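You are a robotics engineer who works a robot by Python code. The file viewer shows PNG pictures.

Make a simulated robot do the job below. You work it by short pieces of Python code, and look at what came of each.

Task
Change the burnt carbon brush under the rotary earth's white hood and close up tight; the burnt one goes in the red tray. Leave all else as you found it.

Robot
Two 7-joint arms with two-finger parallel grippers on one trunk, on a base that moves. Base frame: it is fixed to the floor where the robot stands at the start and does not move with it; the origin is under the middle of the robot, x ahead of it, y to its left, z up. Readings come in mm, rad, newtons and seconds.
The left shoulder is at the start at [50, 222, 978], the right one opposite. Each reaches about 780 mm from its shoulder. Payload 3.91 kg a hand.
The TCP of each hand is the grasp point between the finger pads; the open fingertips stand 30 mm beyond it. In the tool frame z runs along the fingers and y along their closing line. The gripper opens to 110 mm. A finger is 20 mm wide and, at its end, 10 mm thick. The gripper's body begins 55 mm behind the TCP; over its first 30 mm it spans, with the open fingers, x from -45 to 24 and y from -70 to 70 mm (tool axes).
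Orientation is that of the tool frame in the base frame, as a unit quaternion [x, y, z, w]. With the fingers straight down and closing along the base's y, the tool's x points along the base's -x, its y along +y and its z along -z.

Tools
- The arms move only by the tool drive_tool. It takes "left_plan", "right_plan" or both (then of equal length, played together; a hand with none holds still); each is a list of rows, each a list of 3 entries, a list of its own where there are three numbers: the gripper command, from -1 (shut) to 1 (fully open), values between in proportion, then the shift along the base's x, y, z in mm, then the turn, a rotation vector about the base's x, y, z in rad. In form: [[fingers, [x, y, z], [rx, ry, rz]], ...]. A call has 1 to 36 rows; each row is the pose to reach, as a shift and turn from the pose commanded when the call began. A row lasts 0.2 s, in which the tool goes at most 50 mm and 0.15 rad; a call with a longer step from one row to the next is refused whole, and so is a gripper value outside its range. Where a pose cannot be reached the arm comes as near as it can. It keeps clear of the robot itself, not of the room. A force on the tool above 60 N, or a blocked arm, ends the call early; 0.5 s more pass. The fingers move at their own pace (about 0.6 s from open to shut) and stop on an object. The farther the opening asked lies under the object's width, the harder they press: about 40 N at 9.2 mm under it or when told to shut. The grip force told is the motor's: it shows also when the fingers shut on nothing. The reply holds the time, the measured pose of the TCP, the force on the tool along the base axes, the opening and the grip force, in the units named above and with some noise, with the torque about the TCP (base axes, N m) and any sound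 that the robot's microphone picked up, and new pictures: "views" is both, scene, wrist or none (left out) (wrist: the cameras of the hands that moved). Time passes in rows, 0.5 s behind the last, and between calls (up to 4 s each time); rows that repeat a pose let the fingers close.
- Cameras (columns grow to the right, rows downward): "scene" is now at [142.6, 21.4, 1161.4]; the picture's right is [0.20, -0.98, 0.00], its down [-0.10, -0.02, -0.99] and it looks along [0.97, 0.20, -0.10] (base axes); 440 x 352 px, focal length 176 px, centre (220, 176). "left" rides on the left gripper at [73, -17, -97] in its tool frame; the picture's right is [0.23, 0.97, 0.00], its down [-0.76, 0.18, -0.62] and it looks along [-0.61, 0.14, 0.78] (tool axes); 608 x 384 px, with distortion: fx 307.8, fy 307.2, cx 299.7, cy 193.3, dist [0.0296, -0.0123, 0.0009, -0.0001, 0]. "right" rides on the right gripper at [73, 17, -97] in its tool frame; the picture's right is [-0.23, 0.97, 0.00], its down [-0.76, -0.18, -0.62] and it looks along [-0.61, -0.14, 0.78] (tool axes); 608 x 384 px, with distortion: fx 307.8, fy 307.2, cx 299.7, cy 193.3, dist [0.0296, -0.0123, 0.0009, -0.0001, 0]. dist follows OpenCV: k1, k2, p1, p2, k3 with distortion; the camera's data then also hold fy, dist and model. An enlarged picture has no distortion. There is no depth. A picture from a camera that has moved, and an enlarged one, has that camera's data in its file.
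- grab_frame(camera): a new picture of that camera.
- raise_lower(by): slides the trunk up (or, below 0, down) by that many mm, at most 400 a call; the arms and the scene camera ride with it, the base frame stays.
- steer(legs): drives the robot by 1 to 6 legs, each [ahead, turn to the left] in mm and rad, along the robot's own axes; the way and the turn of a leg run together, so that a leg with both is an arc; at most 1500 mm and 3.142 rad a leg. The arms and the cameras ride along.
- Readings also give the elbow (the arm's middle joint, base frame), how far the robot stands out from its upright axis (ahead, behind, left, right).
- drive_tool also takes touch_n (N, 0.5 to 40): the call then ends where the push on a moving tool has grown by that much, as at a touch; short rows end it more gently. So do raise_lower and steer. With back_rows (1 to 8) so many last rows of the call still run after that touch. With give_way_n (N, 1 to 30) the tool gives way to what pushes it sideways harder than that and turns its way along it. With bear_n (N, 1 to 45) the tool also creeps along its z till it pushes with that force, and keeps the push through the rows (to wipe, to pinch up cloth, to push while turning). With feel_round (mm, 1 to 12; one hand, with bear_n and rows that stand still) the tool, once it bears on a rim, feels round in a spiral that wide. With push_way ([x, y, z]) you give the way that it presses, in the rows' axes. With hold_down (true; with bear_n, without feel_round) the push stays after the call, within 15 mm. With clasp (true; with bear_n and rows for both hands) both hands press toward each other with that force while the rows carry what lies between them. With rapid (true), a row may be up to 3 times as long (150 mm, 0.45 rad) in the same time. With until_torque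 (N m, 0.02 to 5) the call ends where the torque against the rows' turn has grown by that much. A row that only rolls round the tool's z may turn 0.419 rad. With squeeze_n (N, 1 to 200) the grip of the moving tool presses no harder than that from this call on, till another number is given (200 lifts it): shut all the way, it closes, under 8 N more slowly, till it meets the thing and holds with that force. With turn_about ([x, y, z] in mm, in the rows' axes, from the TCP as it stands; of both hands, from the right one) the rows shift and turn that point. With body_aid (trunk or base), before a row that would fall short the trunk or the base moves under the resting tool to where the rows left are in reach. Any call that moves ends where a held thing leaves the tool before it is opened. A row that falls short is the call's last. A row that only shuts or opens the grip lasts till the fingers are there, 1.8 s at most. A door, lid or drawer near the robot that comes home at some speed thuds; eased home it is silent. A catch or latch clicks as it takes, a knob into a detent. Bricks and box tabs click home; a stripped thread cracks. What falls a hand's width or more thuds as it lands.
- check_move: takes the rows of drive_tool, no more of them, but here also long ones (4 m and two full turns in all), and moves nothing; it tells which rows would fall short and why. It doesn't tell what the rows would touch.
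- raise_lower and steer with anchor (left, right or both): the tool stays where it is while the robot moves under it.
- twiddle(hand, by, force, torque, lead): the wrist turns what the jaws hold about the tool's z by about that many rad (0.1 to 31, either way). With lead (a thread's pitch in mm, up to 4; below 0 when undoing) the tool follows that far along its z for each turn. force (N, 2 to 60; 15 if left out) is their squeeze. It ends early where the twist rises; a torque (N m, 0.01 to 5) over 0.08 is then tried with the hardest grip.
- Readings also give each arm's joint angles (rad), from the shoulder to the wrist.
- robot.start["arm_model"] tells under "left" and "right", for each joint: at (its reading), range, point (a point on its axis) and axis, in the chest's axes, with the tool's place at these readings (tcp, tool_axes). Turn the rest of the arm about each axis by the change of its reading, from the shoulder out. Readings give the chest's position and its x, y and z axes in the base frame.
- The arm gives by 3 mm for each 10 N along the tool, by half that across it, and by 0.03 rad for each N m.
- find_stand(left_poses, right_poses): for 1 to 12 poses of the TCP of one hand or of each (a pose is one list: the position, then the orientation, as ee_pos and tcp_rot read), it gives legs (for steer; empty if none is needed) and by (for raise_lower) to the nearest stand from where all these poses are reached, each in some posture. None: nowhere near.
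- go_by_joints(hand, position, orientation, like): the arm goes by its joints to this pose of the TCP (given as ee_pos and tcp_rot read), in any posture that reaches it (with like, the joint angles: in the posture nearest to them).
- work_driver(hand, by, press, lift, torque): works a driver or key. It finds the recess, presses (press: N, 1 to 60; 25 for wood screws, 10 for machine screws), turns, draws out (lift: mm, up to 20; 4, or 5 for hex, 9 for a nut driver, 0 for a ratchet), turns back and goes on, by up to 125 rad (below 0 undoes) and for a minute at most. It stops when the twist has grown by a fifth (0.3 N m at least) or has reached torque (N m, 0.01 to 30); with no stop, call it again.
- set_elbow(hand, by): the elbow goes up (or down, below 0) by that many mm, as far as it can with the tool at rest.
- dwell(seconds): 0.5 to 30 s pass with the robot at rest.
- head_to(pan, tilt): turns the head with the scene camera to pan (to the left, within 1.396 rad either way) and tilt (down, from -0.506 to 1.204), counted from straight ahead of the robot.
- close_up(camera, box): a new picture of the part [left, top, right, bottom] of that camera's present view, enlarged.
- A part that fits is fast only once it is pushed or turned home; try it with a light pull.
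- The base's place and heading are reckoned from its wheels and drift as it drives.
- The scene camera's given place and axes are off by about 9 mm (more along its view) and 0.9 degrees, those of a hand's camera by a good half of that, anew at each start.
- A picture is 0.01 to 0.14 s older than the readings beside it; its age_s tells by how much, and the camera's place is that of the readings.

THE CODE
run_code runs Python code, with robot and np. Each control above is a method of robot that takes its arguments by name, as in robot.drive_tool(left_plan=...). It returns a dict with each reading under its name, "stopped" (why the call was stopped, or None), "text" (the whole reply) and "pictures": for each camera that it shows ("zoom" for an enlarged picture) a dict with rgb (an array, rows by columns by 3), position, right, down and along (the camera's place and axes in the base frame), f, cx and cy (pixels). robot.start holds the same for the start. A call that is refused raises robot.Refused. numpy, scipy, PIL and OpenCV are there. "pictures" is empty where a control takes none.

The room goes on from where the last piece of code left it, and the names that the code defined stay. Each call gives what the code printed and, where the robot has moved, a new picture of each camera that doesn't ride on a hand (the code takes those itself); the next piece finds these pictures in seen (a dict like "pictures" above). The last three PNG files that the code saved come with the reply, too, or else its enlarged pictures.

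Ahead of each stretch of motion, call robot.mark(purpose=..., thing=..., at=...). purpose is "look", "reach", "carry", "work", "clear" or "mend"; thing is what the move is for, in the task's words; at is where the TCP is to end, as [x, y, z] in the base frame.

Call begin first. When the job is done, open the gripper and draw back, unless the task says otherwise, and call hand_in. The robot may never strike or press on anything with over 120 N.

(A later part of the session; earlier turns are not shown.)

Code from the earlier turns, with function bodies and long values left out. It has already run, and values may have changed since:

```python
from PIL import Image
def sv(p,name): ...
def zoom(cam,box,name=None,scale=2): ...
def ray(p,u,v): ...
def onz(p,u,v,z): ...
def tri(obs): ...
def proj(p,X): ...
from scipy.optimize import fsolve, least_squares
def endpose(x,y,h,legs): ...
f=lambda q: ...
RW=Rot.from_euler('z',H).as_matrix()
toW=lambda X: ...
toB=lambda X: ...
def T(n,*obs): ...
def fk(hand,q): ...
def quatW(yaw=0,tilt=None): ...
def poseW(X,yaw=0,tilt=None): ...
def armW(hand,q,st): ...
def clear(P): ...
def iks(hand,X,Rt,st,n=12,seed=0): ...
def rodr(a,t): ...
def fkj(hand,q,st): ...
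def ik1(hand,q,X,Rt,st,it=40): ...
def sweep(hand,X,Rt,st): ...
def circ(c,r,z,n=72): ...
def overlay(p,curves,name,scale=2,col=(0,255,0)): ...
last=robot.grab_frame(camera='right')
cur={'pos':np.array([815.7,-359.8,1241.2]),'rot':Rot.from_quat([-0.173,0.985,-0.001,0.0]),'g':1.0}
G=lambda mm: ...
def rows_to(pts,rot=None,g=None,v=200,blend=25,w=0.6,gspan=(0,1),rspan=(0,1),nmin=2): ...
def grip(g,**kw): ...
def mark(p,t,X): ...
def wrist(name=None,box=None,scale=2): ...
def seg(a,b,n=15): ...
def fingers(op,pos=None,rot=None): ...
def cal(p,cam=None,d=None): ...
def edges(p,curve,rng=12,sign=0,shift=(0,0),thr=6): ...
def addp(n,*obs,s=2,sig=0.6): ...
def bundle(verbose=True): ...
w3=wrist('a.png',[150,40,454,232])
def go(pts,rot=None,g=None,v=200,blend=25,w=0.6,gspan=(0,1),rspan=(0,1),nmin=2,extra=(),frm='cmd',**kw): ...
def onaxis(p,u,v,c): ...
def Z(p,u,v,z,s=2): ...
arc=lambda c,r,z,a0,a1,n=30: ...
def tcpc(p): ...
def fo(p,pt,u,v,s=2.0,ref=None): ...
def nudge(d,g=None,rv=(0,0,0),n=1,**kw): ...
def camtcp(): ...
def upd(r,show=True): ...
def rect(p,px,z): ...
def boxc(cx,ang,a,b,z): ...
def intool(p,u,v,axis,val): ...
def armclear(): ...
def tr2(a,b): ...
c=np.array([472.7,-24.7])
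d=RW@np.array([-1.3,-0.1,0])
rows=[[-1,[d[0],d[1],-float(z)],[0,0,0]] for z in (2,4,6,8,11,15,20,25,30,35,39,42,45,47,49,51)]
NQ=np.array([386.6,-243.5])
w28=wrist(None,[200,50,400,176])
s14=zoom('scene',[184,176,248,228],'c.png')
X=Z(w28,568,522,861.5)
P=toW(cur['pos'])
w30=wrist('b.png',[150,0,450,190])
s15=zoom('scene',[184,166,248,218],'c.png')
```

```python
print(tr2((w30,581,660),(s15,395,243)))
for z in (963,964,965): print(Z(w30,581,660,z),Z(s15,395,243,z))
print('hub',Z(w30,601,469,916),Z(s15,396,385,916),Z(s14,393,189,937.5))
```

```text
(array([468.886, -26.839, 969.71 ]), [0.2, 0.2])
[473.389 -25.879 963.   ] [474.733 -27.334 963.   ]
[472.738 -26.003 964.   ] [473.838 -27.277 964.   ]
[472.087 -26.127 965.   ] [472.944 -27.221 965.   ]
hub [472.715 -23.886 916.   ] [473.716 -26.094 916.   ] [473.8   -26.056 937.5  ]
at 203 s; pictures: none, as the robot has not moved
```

```python
d=RW@np.array([0,1.4,0])
rows=[[-1,[d[0],d[1],-float(z)],[0,0,0]] for z in (2,4,6,8,11,14,17,19,21,23,25,27)]
r=upd(robot.drive_tool(right_plan=rows,touch_n=5));cur['cmd']=cur['pos'].copy()
w31=wrist('a.png',[200,70,400,196]);s16=zoom('scene',[184,176,248,228],'c.png')
```

```text
t 205.4 stop stopped in row 10 (right hand): the force on the tool changed by as much as was asked; the commanded pose now lies on the row's line, as far along as the tool got W [470.7 -25.4 957.8] yaw,ry,rx [ 0.45   0.002 -0.002] F [-1.8 -1.9  1.3] M [-0.03  0.01  0.  ] open 31.5 grip 16.8 elbow [ 330. -275. 1176.] chest z 1233.2 q [1.379, 0.243, -1.59, 1.395, -1.742, 1.477, -2.452]
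   > right joints allow a turn about the tool's z of: [5.585, -0.524]
   > stops so far: 1
   > stopped in row 10 (right hand): the force on the tool changed by as much as was asked; the commanded pose now lies on the row's line, as far along as the tool got
   camTCP [472.9 -23.1 957.5] [ 0.449  0.003 -0.   ]
at 205 s; pictures: scene, a.png, c.png
```

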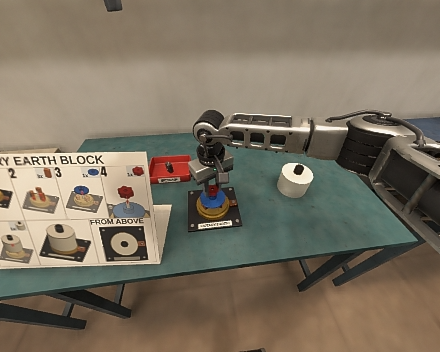

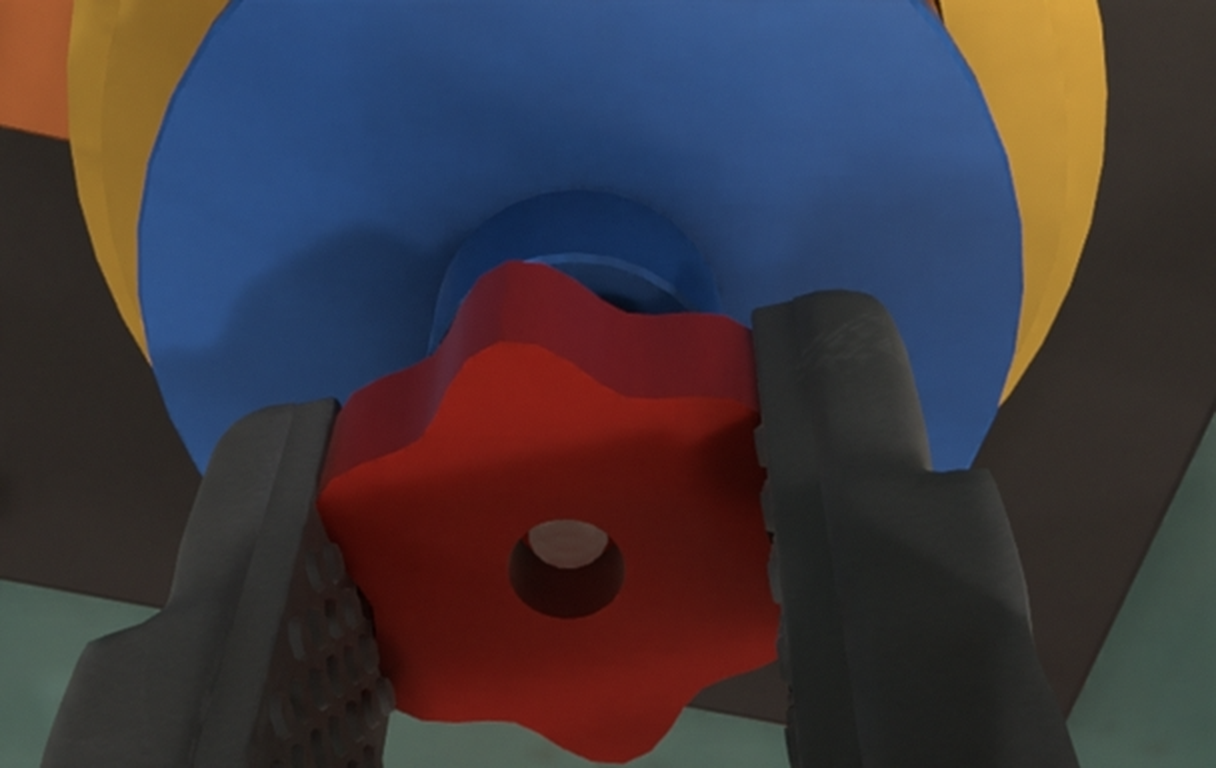

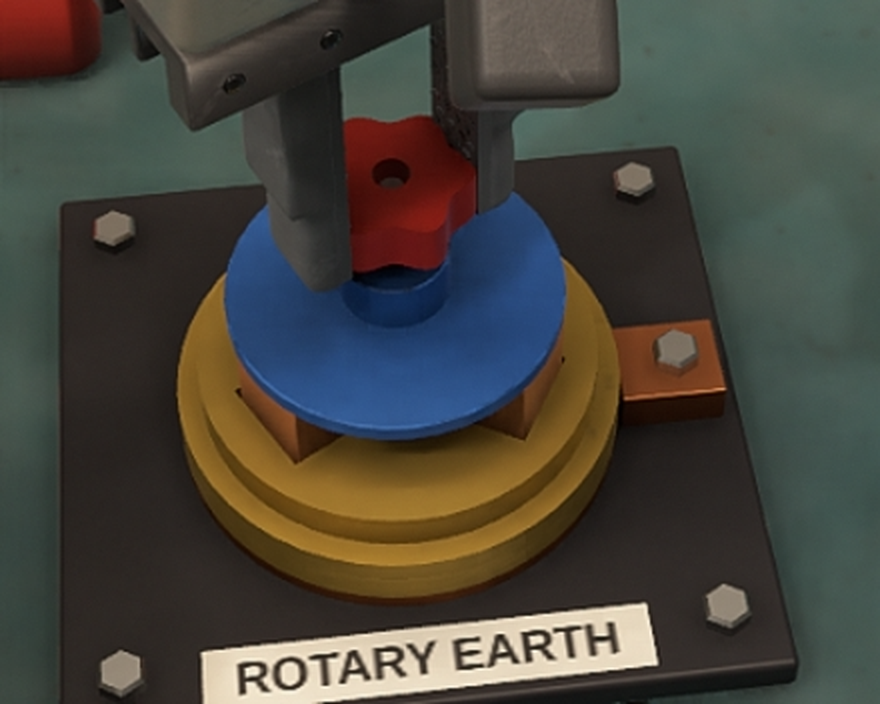

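```python
mark('work','red star nut',[472.8,-24.3,952])
r=upd(robot.twiddle(hand='right',by=31,force=15,torque=1.0,lead=1.25));cur['cmd']=cur['pos'].copy()
w32=wrist('a.png',[200,70,400,196]);s17=zoom('scene',[184,176,248,228],'c.png')
```

```text
t 267.0 stop None W [472.2 -24.3 950.8] yaw,ry,rx [ 1.489  0.005 -0.003] F [0.1 0.5 0.4] M [ 0.   -0.02  0.01] open 48.2 grip 0.0 elbow [ 321. -269. 1137.] chest z 1233.4 q [1.213, 0.223, -1.368, 1.382, -1.934, 1.623, 2.747]
   > right_mean force: [0.56, -0.1, 0.22]
   > stops so far: 1
   > fingers rolled: 27.227
   > strokes: 9
   camTCP [473.2 -23.8 953.8] [ 1.486  0.004 -0.004]
at 267 s; pictures: scene, a.png, c.png
```

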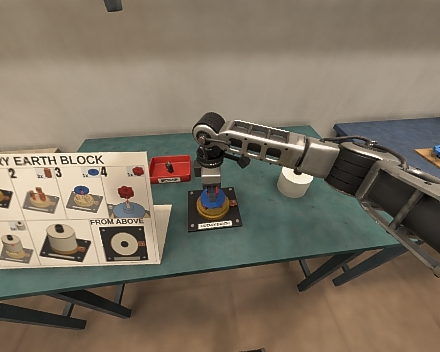

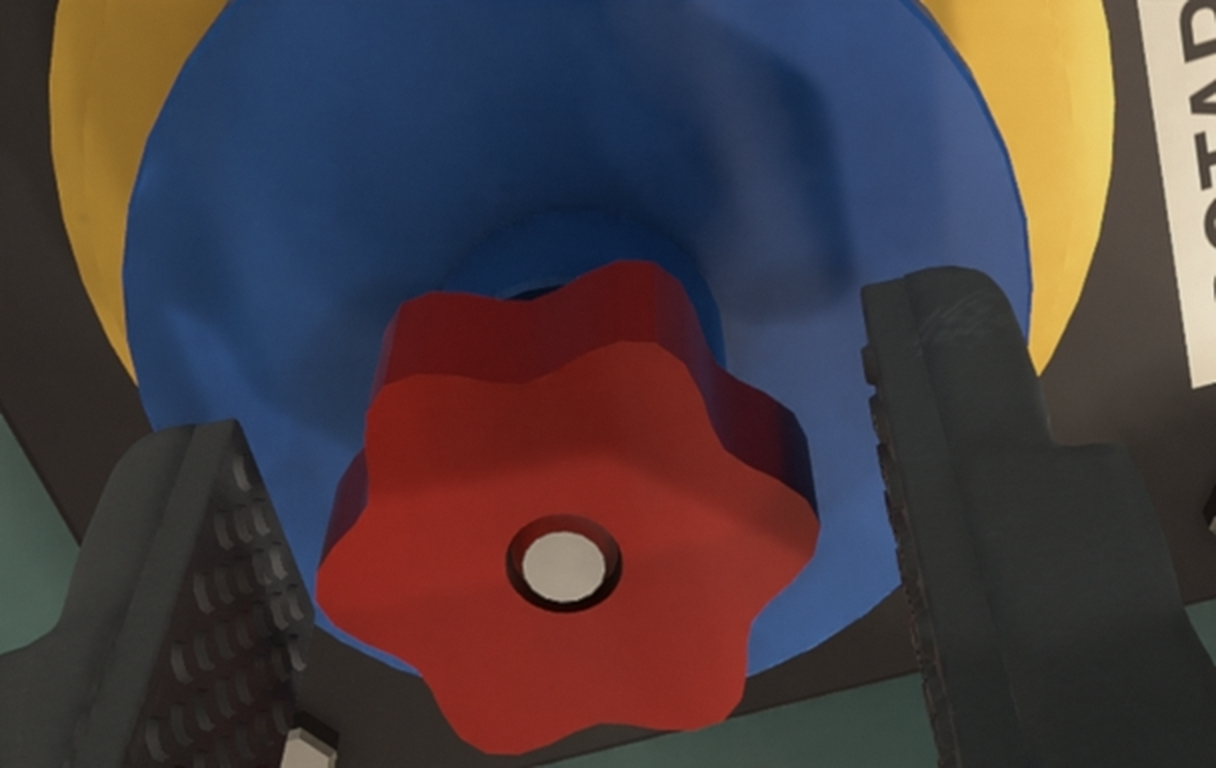

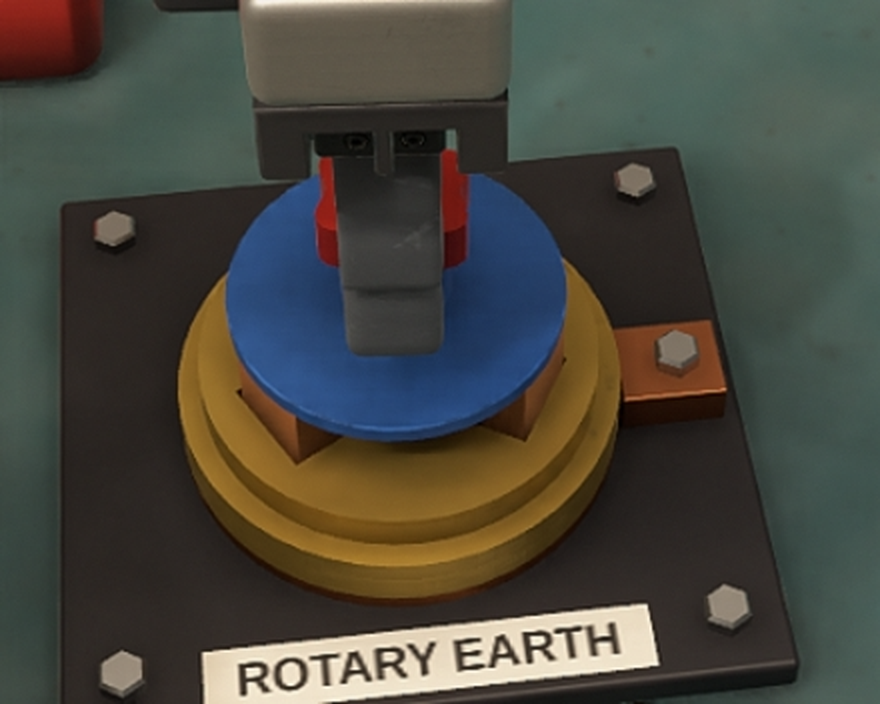

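```python
print(last['text'])
def lobes(p,u,v,z):
    m=Z(p,u,v,z);t=np.radians(np.arange(0,360,1.0));q=cal(p)
    pts=np.c_[m[0]+16.8*np.cos(t),m[1]+16.8*np.sin(t),np.full(360,z)];return m,pts
m=Z(w32,564,564,938)
an=[]
for u,v in [(638,342),(819,527),(728,719),(492,754),(318,586),(400,378)]:
    X=Z(w32,u,v,938)-m;an.append(np.degrees(np.arctan2(X[1],X[0])));print(np.linalg.norm(X).round(1),an[-1].round(1))
a0=np.degrees(np.angle(np.exp(6j*np.radians(an)).sum())/6);print(m,a0)
```

```text
time: 267.0
left_ee_pos: [732.4, -65.9, 1366.8]
left_tcp_rot: [-0.166, 0.986, 0.0, 0.0]
left_force: [0.2, 0.2, -0.2]
left_mean force: [-0.42, 0.06, 0.29]
left_moment: [0.02, -0.02, 0.01]
left_opening: 109.9
left_grip_force: 0.1
left_joint angles: [2.351, 0.511, -1.58, 1.424, -0.908, 2.009, -2.079]
left_elbow: [532.5, 95.2, 1423.2]
right_ee_pos: [868.5, -181.8, 950.8]
right_tcp_rot: [0.796, -0.605, 0.0, 0.003]
right_force: [-0.1, 0.5, 0.4]
right_mean force: [0.56, -0.1, 0.22]
right_moment: [0.01, -0.02, 0.01]
right_opening: 48.2
right_grip_force: 0.0
right_joint angles: [1.213, 0.223, -1.368, 1.382, -1.934, 1.623, 2.747]
right_elbow: [811.6, -463.4, 1137.2]
trunk travel left (down, up): [-477.0, 6.0]
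robot x, y, heading: [416.4, -318.5, 0.328]
stands out: [528.0, 293.0, 413.0, 334.0]
chest position: [417.2, -317.3, 1233.4]
chest axes: [[0.9453, 0.3261, 0.0], [-0.3261, 0.9453, 0.0], [0.0, 0.0, 1.0]]
head pan, tilt: [-0.098, 0.799]
stops so far: 1
fingers rolled: 27.227
strokes: 9
18.2 -124.3
18.5 171.9
18.8 113.5
18.5 53.7
18.0 -11.7
18.4 -71.6
[473.411 -24.167 938.   ] -8.062562705370995
at 267 s; pictures: none, as the robot has not moved
```

```python
cur['g']=G(48)
da=np.radians(a0+120)-1.487;print(da)
mark('work','red star nut',[473.2,-24.1,952])
nudge([0.1,-0.3,-1.5],G(46),rv=(0,0,da),n=4)
grip(-1,squeeze_n=200)
w33=wrist('b.png',[200,70,400,196],1)
r=nudge([0,0,0],-1,rv=(0,0,-0.6),n=15,until_torque=0.9)
w34=wrist('a.png',[200,70,400,196])
```

```text
0.46667683703596996
t 268.2 stop None W [470.5 -25.4 950.6] yaw,ry,rx [ 1.957 -0.    -0.003] F [-0.6 -0.2  0.1] M [ 0.01  0.01 -0.01] open 45.2 grip 0.0 elbow [ 324. -274. 1143.] chest z 1233.4 q [1.241, 0.23, -1.41, 1.384, -1.902, 1.593, 2.292]
   > right joints allow a turn about the tool's z of: [0.698, -5.236]
   > stops so far: 1
   camTCP [474.1 -23.4 951.9] [ 1.955  0.001 -0.007]
t 269.0 stop None W [470.7 -25.3 950.5] yaw,ry,rx [ 1.957 -0.    -0.003] F [-0.2 -0.9  0.3] M [-0.06 -0.37 -0.02] open 31.0 grip 40.1 elbow [ 324. -274. 1143.] chest z 1233.5 q [1.241, 0.23, -1.412, 1.384, -1.902, 1.593, 2.29]
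   > right_mean force: [0.48, 0.38, 0.0]
   > right joints allow a turn about the tool's z of: [0.698, -5.236]
   > stops so far: 1
   camTCP [474.4 -23.2 951.8] [ 1.956  0.001 -0.006]
t 273.1 stop stopped in row 9 (right hand): the torque grew by the amount asked; the commanded pose is now the measured one W [470.7 -25.2 950.4] yaw,ry,rx [ 1.697  0.001 -0.011] F [-1.5  1.1  0.9] M [-0.12 -0.24 -0.23] open 31.1 grip 39.5 elbow [ 324. -273. 1142.] chest z 1233.4 q [1.225, 0.225, -1.389, 1.382, -1.923, 1.611, 2.545]
   > right joints allow a turn about the tool's z of: [0.524, -5.585]
   > stops so far: 1
   > stopped in row 9 (right hand): the torque grew by the amount asked; the commanded pose is now the measured one
   camTCP [472.5 -24.8 951.2] [ 1.696  0.002 -0.008]
at 273 s; pictures: scene, b.png, a.png
```

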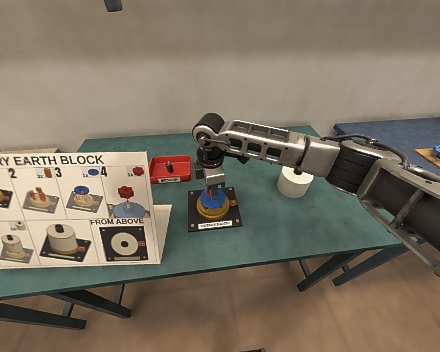

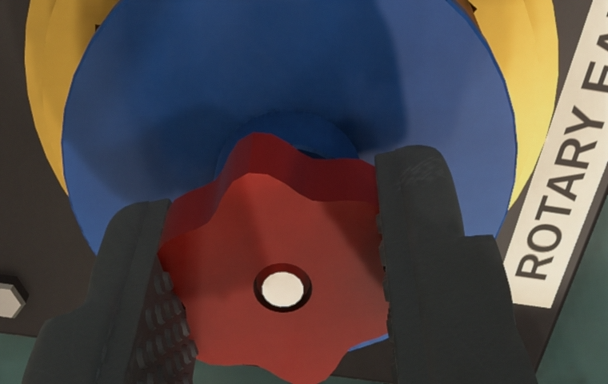

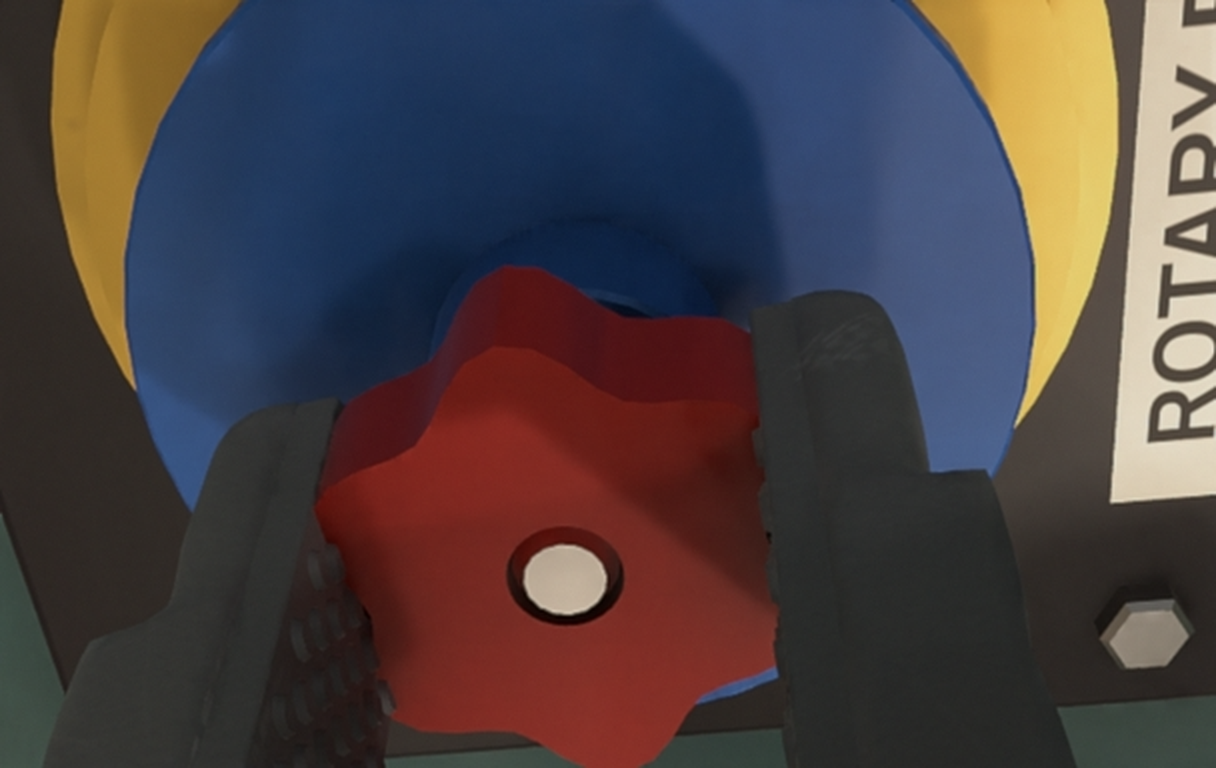

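```python
mark('clear','red star nut',[472.8,-24.5,1000])
grip(G(48))
cur['cmd']=cur['pos'].copy()
YH=1.696;HQ=np.array([530.5,-327.5])
mark('reach','white hood',[*HQ,957])
pts=[[472.8,-24.5,1015],[*HQ,1012],[*HQ,985]]
print(robot.check_move(right_plan=rows_to(pts,quatW(YH)))['text'])
go(pts,quatW(YH),G(50),blend=28)
w35=wrist(None,[150,10,454,202]);overlay(cal(w35),fingers(last['right_opening'])+[circ(HQ,14.6,944),circ(HQ,14.6,921),circ(HQ,50.7,918.5)],'a.png')
s18=zoom('scene',[184,176,248,228],'c.png');print(toW(tcpc(w3)[0]))
```

```text
t 273.6 stop None W [470.6 -25.2 950.3] yaw,ry,rx [ 1.705  0.001 -0.008] F [-0.3  0.2  0. ] M [-0.02  0.01  0.02] open 48.3 grip 0.0 elbow [ 324. -273. 1142.] chest z 1233.4 q [1.225, 0.225, -1.391, 1.382, -1.923, 1.609, 2.538]
   > right_mean force: [-0.24, 0.26, 0.43]
   > right joints allow a turn about the tool's z of: [0.524, -5.585]
   > stops so far: 1
   camTCP [472.9 -24.4 950.3] [ 1.703  0.003 -0.008]
every row is in reach
t 276.6 stop None W [ 530.1 -328.5  985.4] yaw,ry,rx [1.697 0.001 0.002] F [-0.4  0.  -0.6] M [ 0.   -0.02 -0.01] open 48.3 grip 0.1 elbow [ 255. -421. 1175.] chest z 1233.5 q [1.265, 0.796, -1.253, 1.25, -1.799, 1.593, 1.84]
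   > right joints allow a turn about the tool's z of: [1.222, -4.712]
   > stops so far: 1
   camTCP [ 530.1 -328.5  986. ] [1.696 0.    0.003]
   cmd [ 530.5 -327.5  985. ]
[474.485 -26.142 983.99 ]
at 277 s; pictures: scene, a.png, c.png
```

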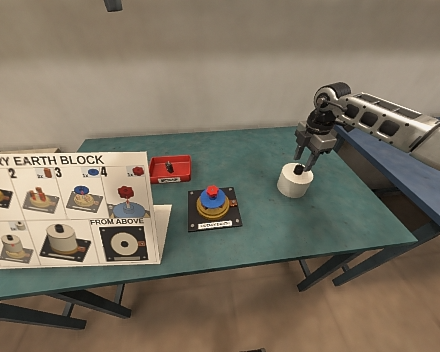

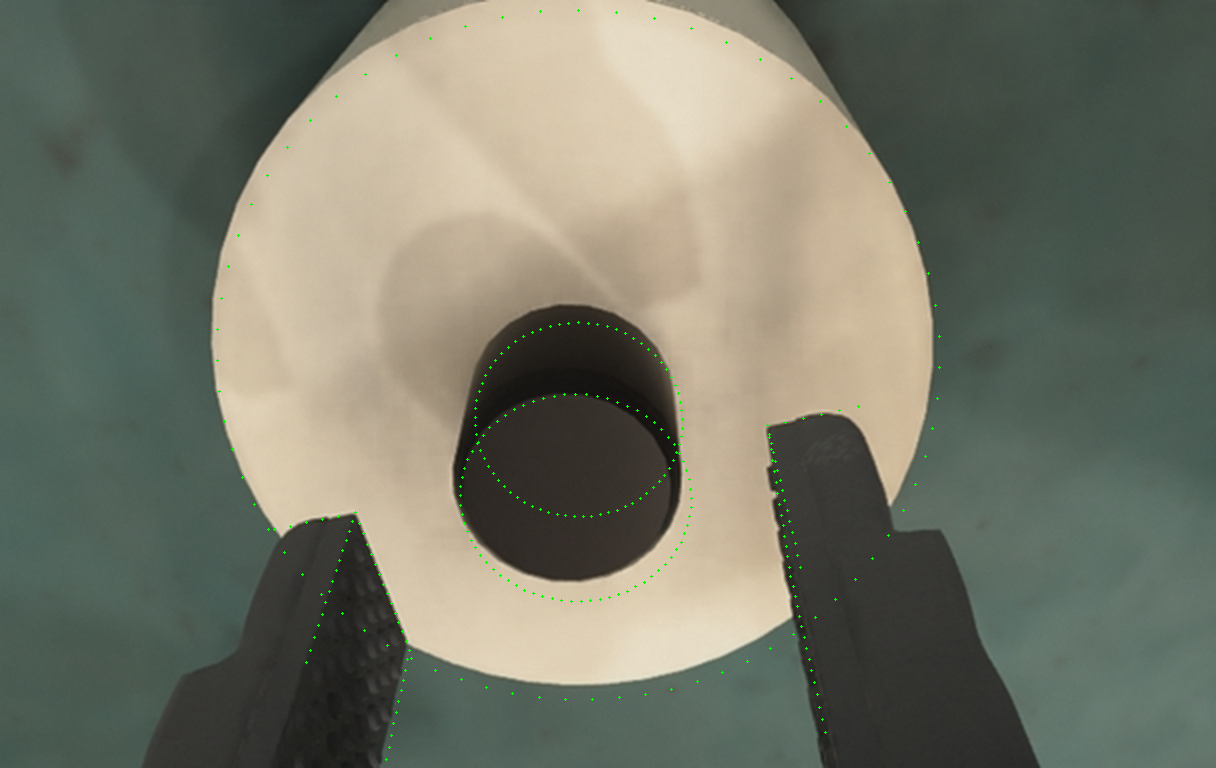

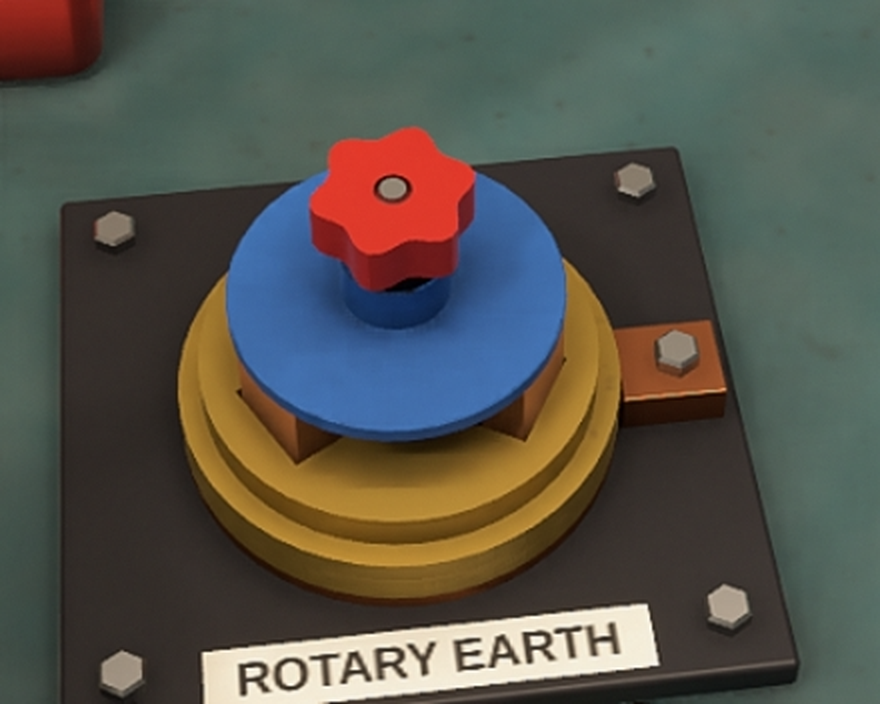

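```python
def fitc(p,E,z,r=None):
    Y=np.array([Z(p,u,v,z,1) for u,v in E])[:,:2]
    s=least_squares(lambda x:np.linalg.norm(Y-x[:2],axis=1)-(x[2] if r is None else r),[*Y.mean(0),50],loss='soft_l1',f_scale=0.2);return s.x
E=edges(cal(w35),arc(HQ+[.5,-2],50.7,918.5,-40,225,70),6,-1);hc=fitc(w35,E,918.5);print(hc)
go([[hc[0],hc[1],954.5]],quatW(YH),G(42),v=80)
grip(-1)
w36=wrist('a.png',[150,40,454,232],1)
P=toW(cur['pos'])
mark('carry','white hood',[472.9,-24.7,982])
go([P+[0,0,135],[472.9,-24.7,1095],[472.9,-24.7,997]],quatW(YH),blend=30,v=190)
w37=wrist('b.png');s19=zoom('scene',[184,176,248,228],'c.png')
```

```text
[ 530.994 -329.995   50.11 ]
t 277.8 stop None W [ 528.3 -331.2  953.9] yaw,ry,rx [ 1.699  0.003 -0.005] F [-0.3 -1.3  0.7] M [ 0.01  0.02 -0.02] open 40.9 grip 0.0 elbow [ 257. -419. 1162.] chest z 1233.4 q [1.216, 0.78, -1.271, 1.216, -1.826, 1.531, 1.827]
   > right joints allow a turn about the tool's z of: [1.222, -4.712]
   > stops so far: 1
   camTCP [ 530.7 -330.   954.7] [ 1.697  0.003 -0.006]
   cmd [ 531.  -330.   954.5]
t 278.4 stop None W [ 528.4 -331.1  954.1] yaw,ry,rx [ 1.699  0.003 -0.005] F [-0.1  0.1  0.4] M [ 0.01 -0.04  0.02] open 28.9 grip 39.8 elbow [ 253. -418. 1164.] chest z 1233.5 q [1.216, 0.78, -1.271, 1.215, -1.826, 1.532, 1.827]
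   > right_mean force: [0.74, -0.28, 0.51]
   > right joints allow a turn about the tool's z of: [1.222, -4.712]
   > stops so far: 1
   camTCP [ 530.8 -329.9  954.9] [ 1.697  0.003 -0.006]
t 282.5 stop None W [470.6 -24.9 998.5] yaw,ry,rx [ 1.699 -0.007  0.001] F [ 0.5  0.3 -0.7] M [-0.04 -0.02  0.03] open 28.9 grip 40.4 elbow [ 335. -279. 1186.] chest z 1233.7 q [1.391, 0.253, -1.477, 1.438, -1.756, 1.592, 2.597]
   > right joints allow a turn about the tool's z of: [0.349, -5.585]
   > stops so far: 1
   camTCP [ 472.5  -24.  1000.7] [ 1.696 -0.009  0.002]
   cmd [472.9 -24.7 997. ]
at 283 s; pictures: scene, a.png, b.png, c.png
```

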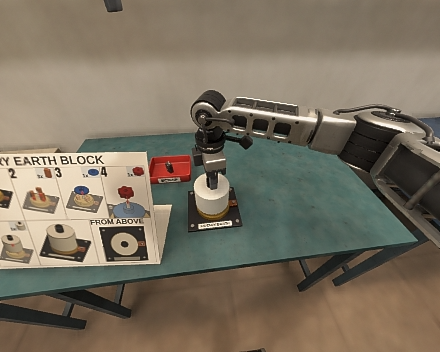

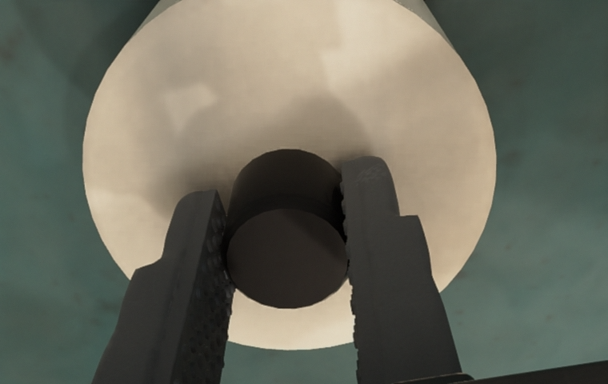

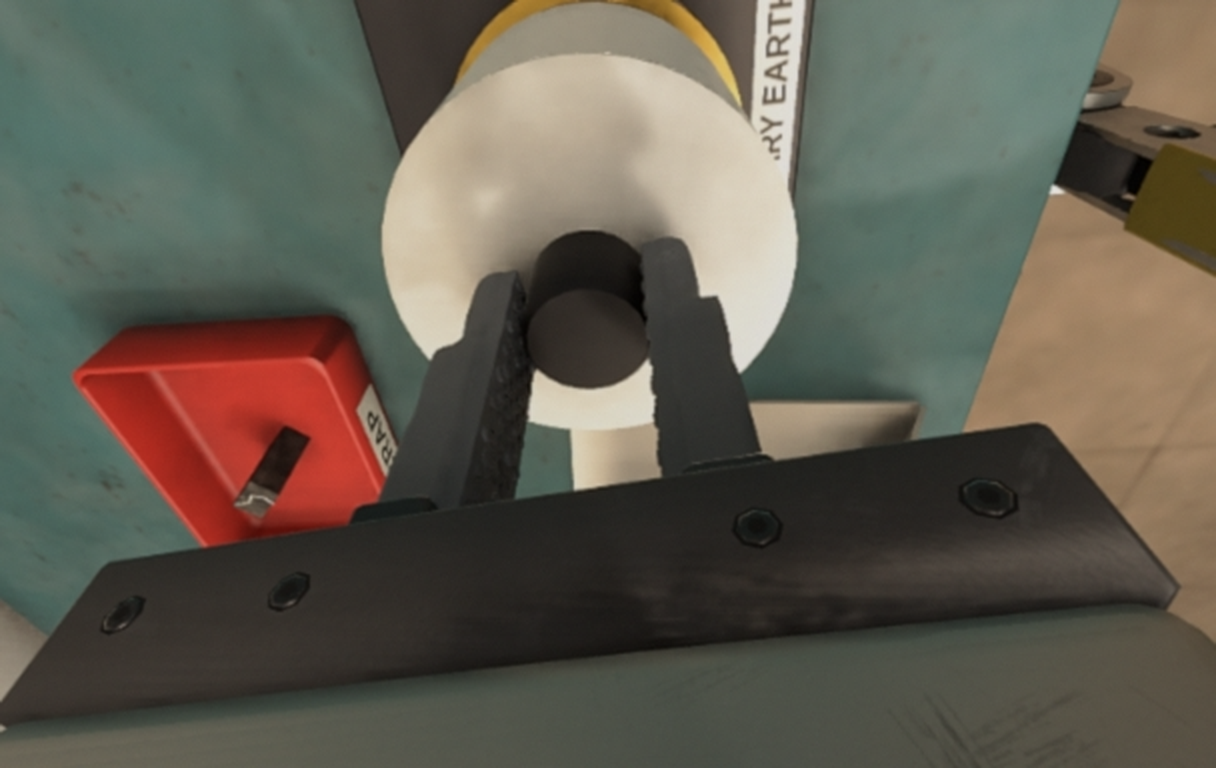

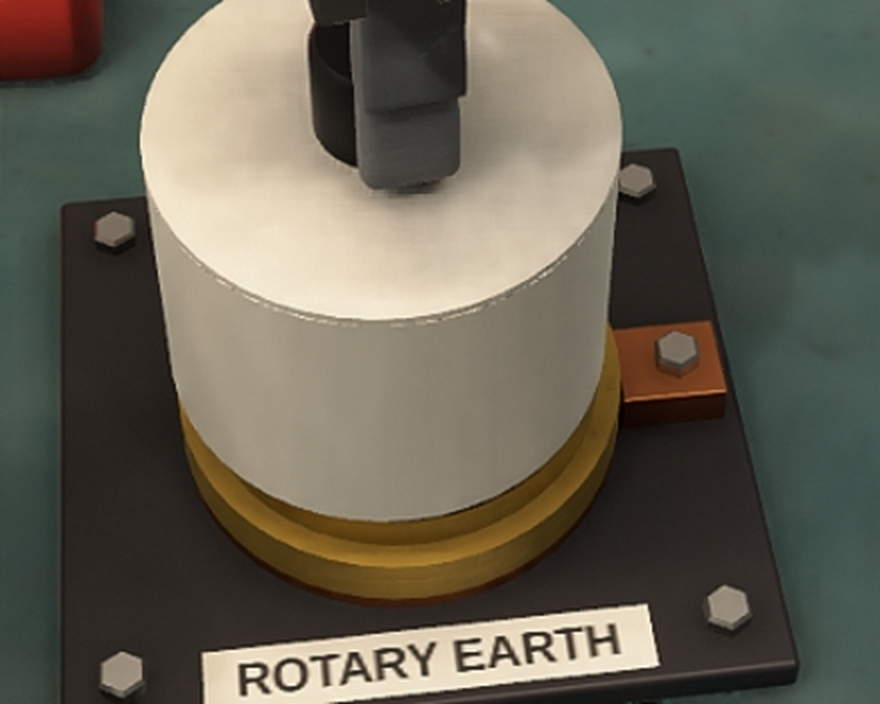

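```python
w38=wrist(None,[200,0,400,126])
zb=841+45.5
Eh=edges(cal(s19),arc([474,-24],50.3,zb,110,250,40),6);Eb=edges(cal(s18),arc([473.5,-26],52.5,871,40,100,15),6);Eb=np.r_[Eb,edges(cal(s18),arc([473.5,-26],52.5,871,-70,-40,8),6)]
Es=edges(cal(s18),arc([473.5,-26],47.5,878.7,130,230,30),4,thr=2)
print('scene hood',fitc(s19,Eh,zb),fitc(s19,Eh,zb,50.3),'ring',fitc(s18,Eb,871),'step',fitc(s18,Es,878.7),fitc(s18,Es,878.7,47.3))
Eh2=edges(cal(w38),arc([473.8,-23.2],50.2,zb,-135,-50,30),8);Eb2=edges(cal(w38),np.r_[arc(c,52.5,871,-150,-120,12),arc(c,52.5,871,-65,-40,12)],8)
print('wrist hood',fitc(w38,Eh2,zb,50.2),'ring',fitc(w38,Eb2,871,52.3))
Et=edges(cal(s19),np.r_[arc([473,-24.5],50.3,964,40,100,15),arc([473,-24.5],50.3,964,-100,-50,15)],6);print('top',fitc(s19,Et,964))
overlay(cal(w38),[circ(c,50.2,zb),circ(c,52.3,871),circ(c,47.3,878.7)],'a.png')
overlay(cal(s19),[circ([473.5,-26],50.3,zb),circ([473.5,-26],52.3,871)],'b.png')
```

```text
scene hood [472.615 -23.504  50.81 ] [472.    -23.545  50.   ] ring [472.897 -25.518  52.897] step [473.733 -25.819  47.649] [473.338 -25.824  50.   ]
wrist hood [473.242 -22.271  50.   ] ring [472.624 -24.562  50.   ]
top [470.785 -23.92   50.678]
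at 283 s; pictures: a.png, b.png
```

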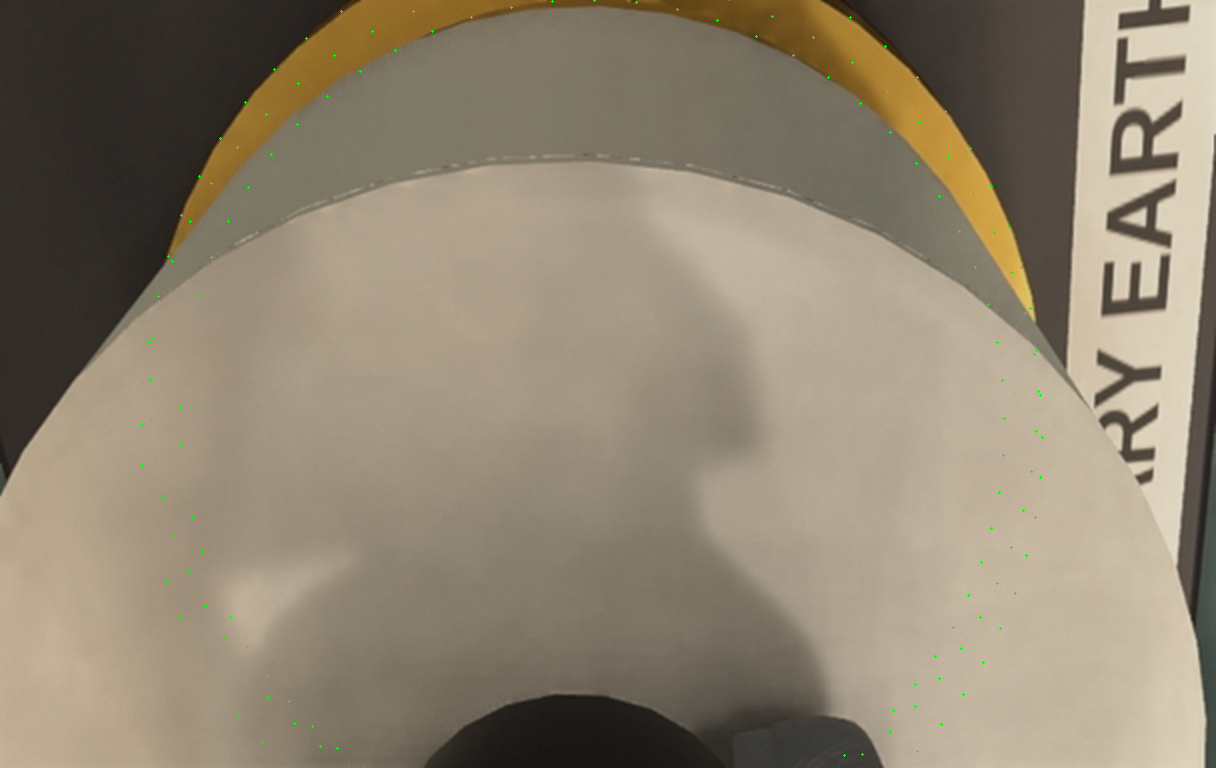

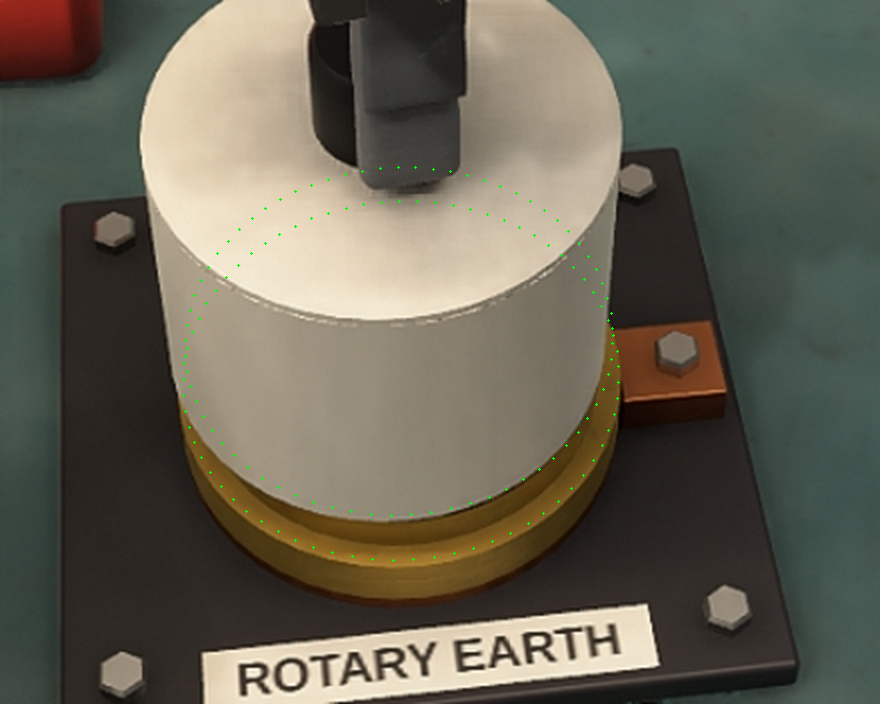

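```python
d=RW@np.array([0.3,-1.6,0]);rv=(RW@np.array([-0.004,0.007,0])).tolist()
rows=[[-1,[d[0],d[1],-float(z)],rv] for z in (1.5,3,5,7,9,11,13,15,17,19,21)]
r=upd(robot.drive_tool(right_plan=rows,touch_n=6));cur['cmd']=cur['pos'].copy()
w39=wrist('a.png',[200,0,400,126],1);s20=zoom('scene',[184,176,248,228],'c.png')
```

```text
t 285.1 stop stopped in row 10 (right hand): the force on the tool changed by as much as was asked; the commanded pose now lies on the row's line, as far along as the tool got W [470.7 -25.4 982. ] yaw,ry,rx [ 1.699  0.003 -0.002] F [-0.7  1.5 -1.1] M [-0.12  0.06  0.01] open 28.8 grip 39.9 elbow [ 331. -279. 1176.] chest z 1233.6 q [1.367, 0.251, -1.491, 1.415, -1.768, 1.573, 2.58]
   > right joints allow a turn about the tool's z of: [0.349, -5.585]
   > heard: snap
   > stops so far: 1
   > stopped in row 10 (right hand): the force on the tool changed by as much as was asked; the commanded pose now lies on the row's line, as far along as the tool got
   camTCP [473.4 -26.1 983.9] [ 1.697  0.005 -0.002]
at 285 s; pictures: scene, a.png, c.png
```

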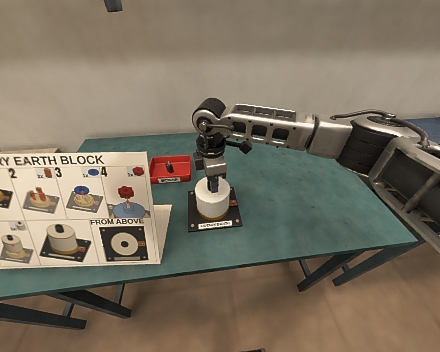

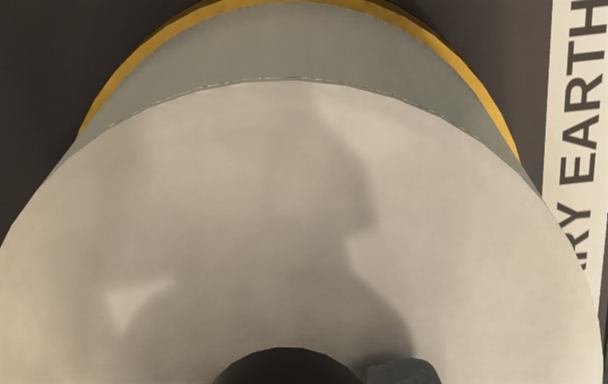

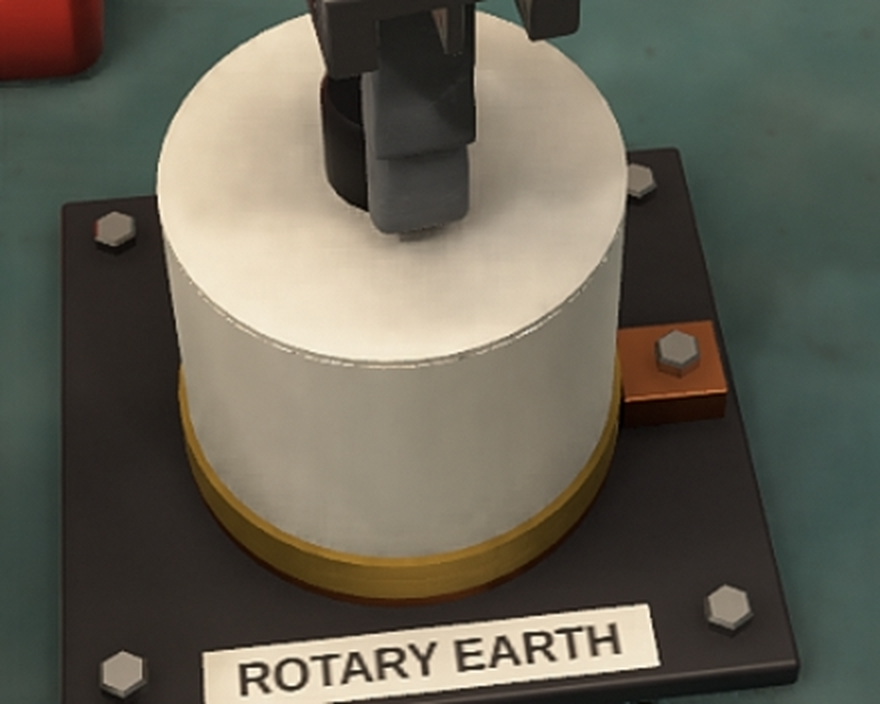

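```python
mark('work','white hood',[473.2,-25.5,983])
r=nudge([-0.2,0.5,-7],-1,n=5,touch_n=14)
z0=toW(cur['pos'])[2]
r=nudge([0,0,3.2],-1,n=8,touch_n=3)
print('rise',toW(cur['pos'])[2]-z0)
s21=zoom('scene',[184,176,248,228],'c.png')
```

```text
t 286.3 stop None W [470.7 -25.4 982. ] yaw,ry,rx [ 1.699  0.003 -0.002] F [-0.5 -0.3 11.7] M [-0.18  0.27  0.03] open 28.8 grip 40.4 elbow [ 332. -280. 1178.] chest z 1234.9 q [1.367, 0.248, -1.491, 1.41, -1.768, 1.573, 2.576]
   > right joints allow a turn about the tool's z of: [0.349, -5.585]
   > stops so far: 1
   camTCP [473.3 -26.1 983.9] [ 1.697  0.004 -0.002]
t 288.1 stop None W [470.7 -25.5 982. ] yaw,ry,rx [ 1.699  0.003 -0.002] F [0.4 0.5 5.1] M [-0.16  0.13  0.05] open 28.8 grip 40.5 elbow [ 330. -277. 1179.] chest z 1234.7 q [1.367, 0.25, -1.491, 1.414, -1.768, 1.573, 2.578]
   > right joints allow a turn about the tool's z of: [0.349, -5.585]
   > stops so far: 1
   camTCP [473.3 -26.1 984. ] [ 1.697  0.004 -0.001]
rise 0.03689779078342781
at 288 s; pictures: scene, c.png
```

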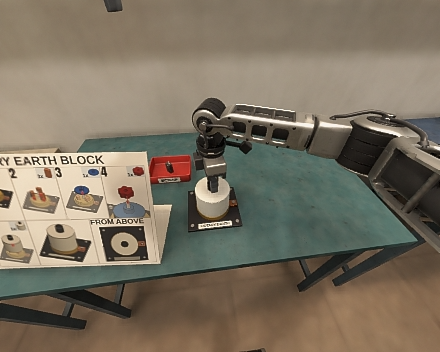

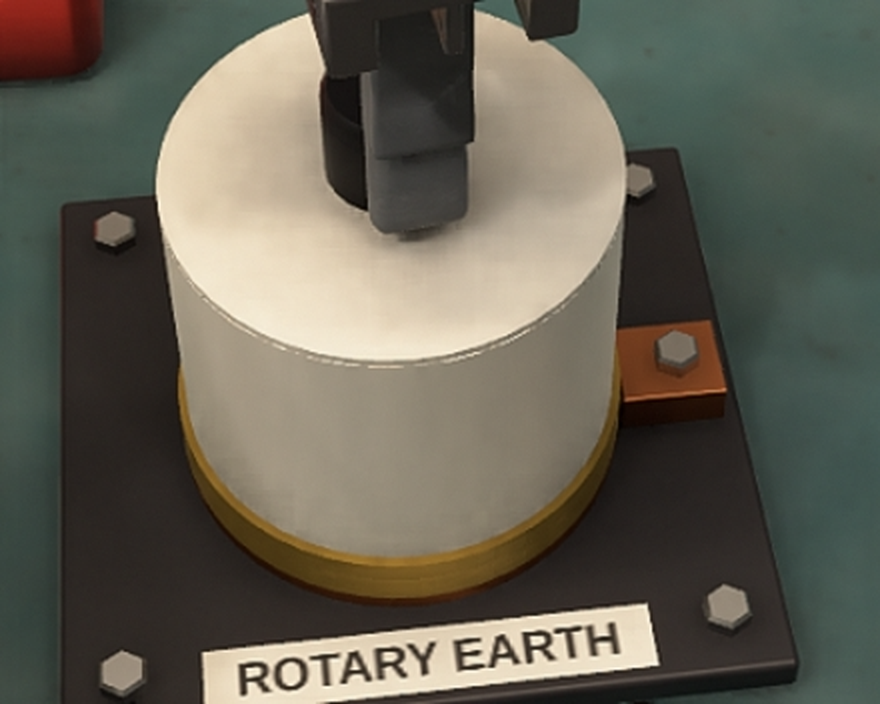

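```python
r=nudge([0,0,4.4],-1,n=4)
print('rise',toW(cur['pos'])[2]-z0)
s21=zoom('scene',[184,176,248,228],'c.png')
```

```text
t 289.0 stop None W [470.7 -25.5 982. ] yaw,ry,rx [ 1.699  0.003 -0.002] F [ 0.9  0.6 -2.1] M [-0.05  0.08  0.03] open 28.8 grip 40.0 elbow [ 330. -277. 1179.] chest z 1233.8 q [1.367, 0.251, -1.491, 1.417, -1.768, 1.573, 2.58]
   > right joints allow a turn about the tool's z of: [0.349, -5.585]
   > stops so far: 1
   camTCP [473.3 -26.1 984. ] [ 1.697  0.004 -0.001]
rise 0.05107518897682439
at 289 s; pictures: scene, c.png
```

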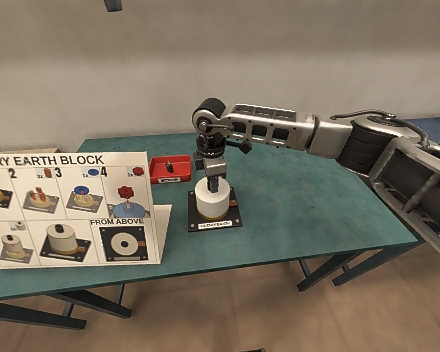

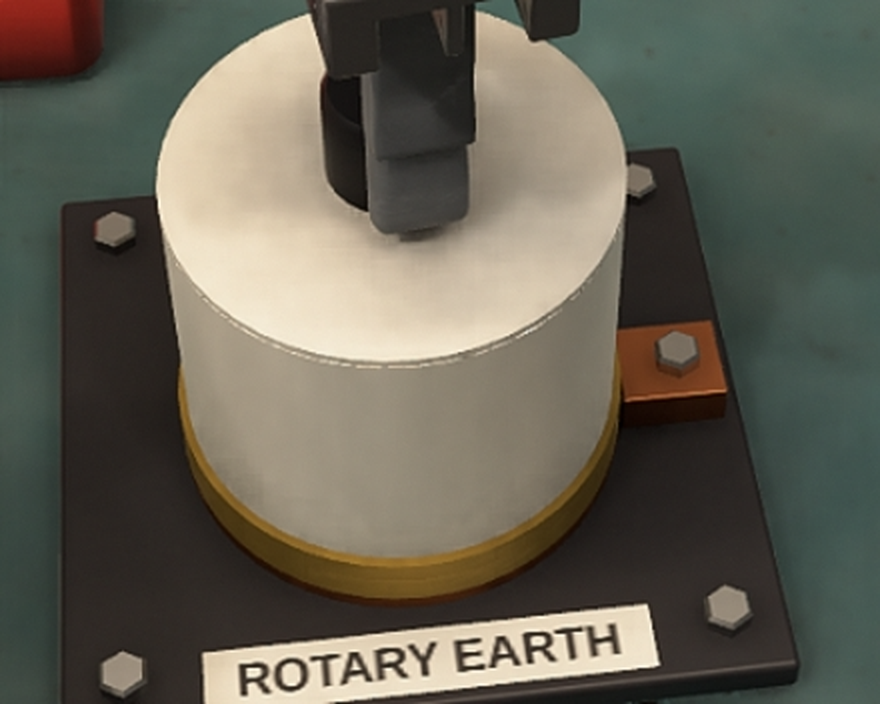

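```python
r=nudge([0,0,1.2],-1,n=1)
rise=toW(cur['pos'])[2]-z0;print('rise',rise)
if rise<0.4 and 'pop' not in r['text']:
    mark('clear','white hood',[400,-190,1150])
    grip(G(60))
    cur['cmd']=cur['pos'].copy()
    go([[473,-26,1085],[400,-190,1150]],quatW(YH+0.9),1.0,blend=40,rspan=(0.15,1))
s22=zoom('scene',[176,166,256,236],'a.png');s23=zoom('scene',[140,145,200,193],'b.png')
pl3=robot.grab_frame(camera='left')['pictures']['left'];pl3['cam']='left';Image.fromarray(pl3['rgb']).resize((1216,768),Image.LANCZOS).save('c.png')
overlay(cal(s22),[circ([473,-25.7],50.7,946.1),circ([473,-25.7],14.6,972)],'a.png')
```

```text
t 289.4 stop None W [470.7 -25.4 982. ] yaw,ry,rx [ 1.699  0.003 -0.002] F [ 0.5 -0.4 -6.4] M [-0.04 -0.01  0.02] open 28.8 grip 39.8 elbow [ 330. -277. 1179.] chest z 1233.8 q [1.367, 0.251, -1.491, 1.417, -1.768, 1.573, 2.58]
   > right joints allow a turn about the tool's z of: [0.349, -5.585]
   > stops so far: 1
   camTCP [473.3 -26.1 984. ] [ 1.697  0.004 -0.001]
rise 0.04381663701178695
t 290.9 stop None W [471.  -25.4 982.4] yaw,ry,rx [ 1.699  0.003 -0.002] F [-0.9  0.2  0. ] M [ 0.    0.   -0.02] open 59.8 grip 0.0 elbow [ 330. -277. 1179.] chest z 1233.9 q [1.367, 0.25, -1.489, 1.415, -1.768, 1.573, 2.578]
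   > right_mean force: [-0.12, 0.04, -0.83]
   > right joints allow a turn about the tool's z of: [0.349, -5.585]
   > stops so far: 1
   camTCP [473.6 -26.  984.4] [ 1.697  0.003 -0.001]
t 293.5 stop None W [ 396.1 -189.  1149.8] yaw,ry,rx [ 2.594 -0.008 -0.002] F [-0.5 -0.8  0.1] M [0.01 0.04 0.03] open 108.8 grip 0.1 elbow [ 254. -429. 1267.] chest z 1234.2 q [1.707, 0.833, -1.375, 1.929, -1.381, 1.813, 1.655]
   > right joints allow a turn about the tool's z of: [1.396, -4.538]
   > stops so far: 1
   camTCP [ 397.4 -190.  1151.6] [ 2.592 -0.004 -0.002]
   cmd [ 400. -190. 1150.]
at 294 s; pictures: scene, b.png, c.png, a.png
```

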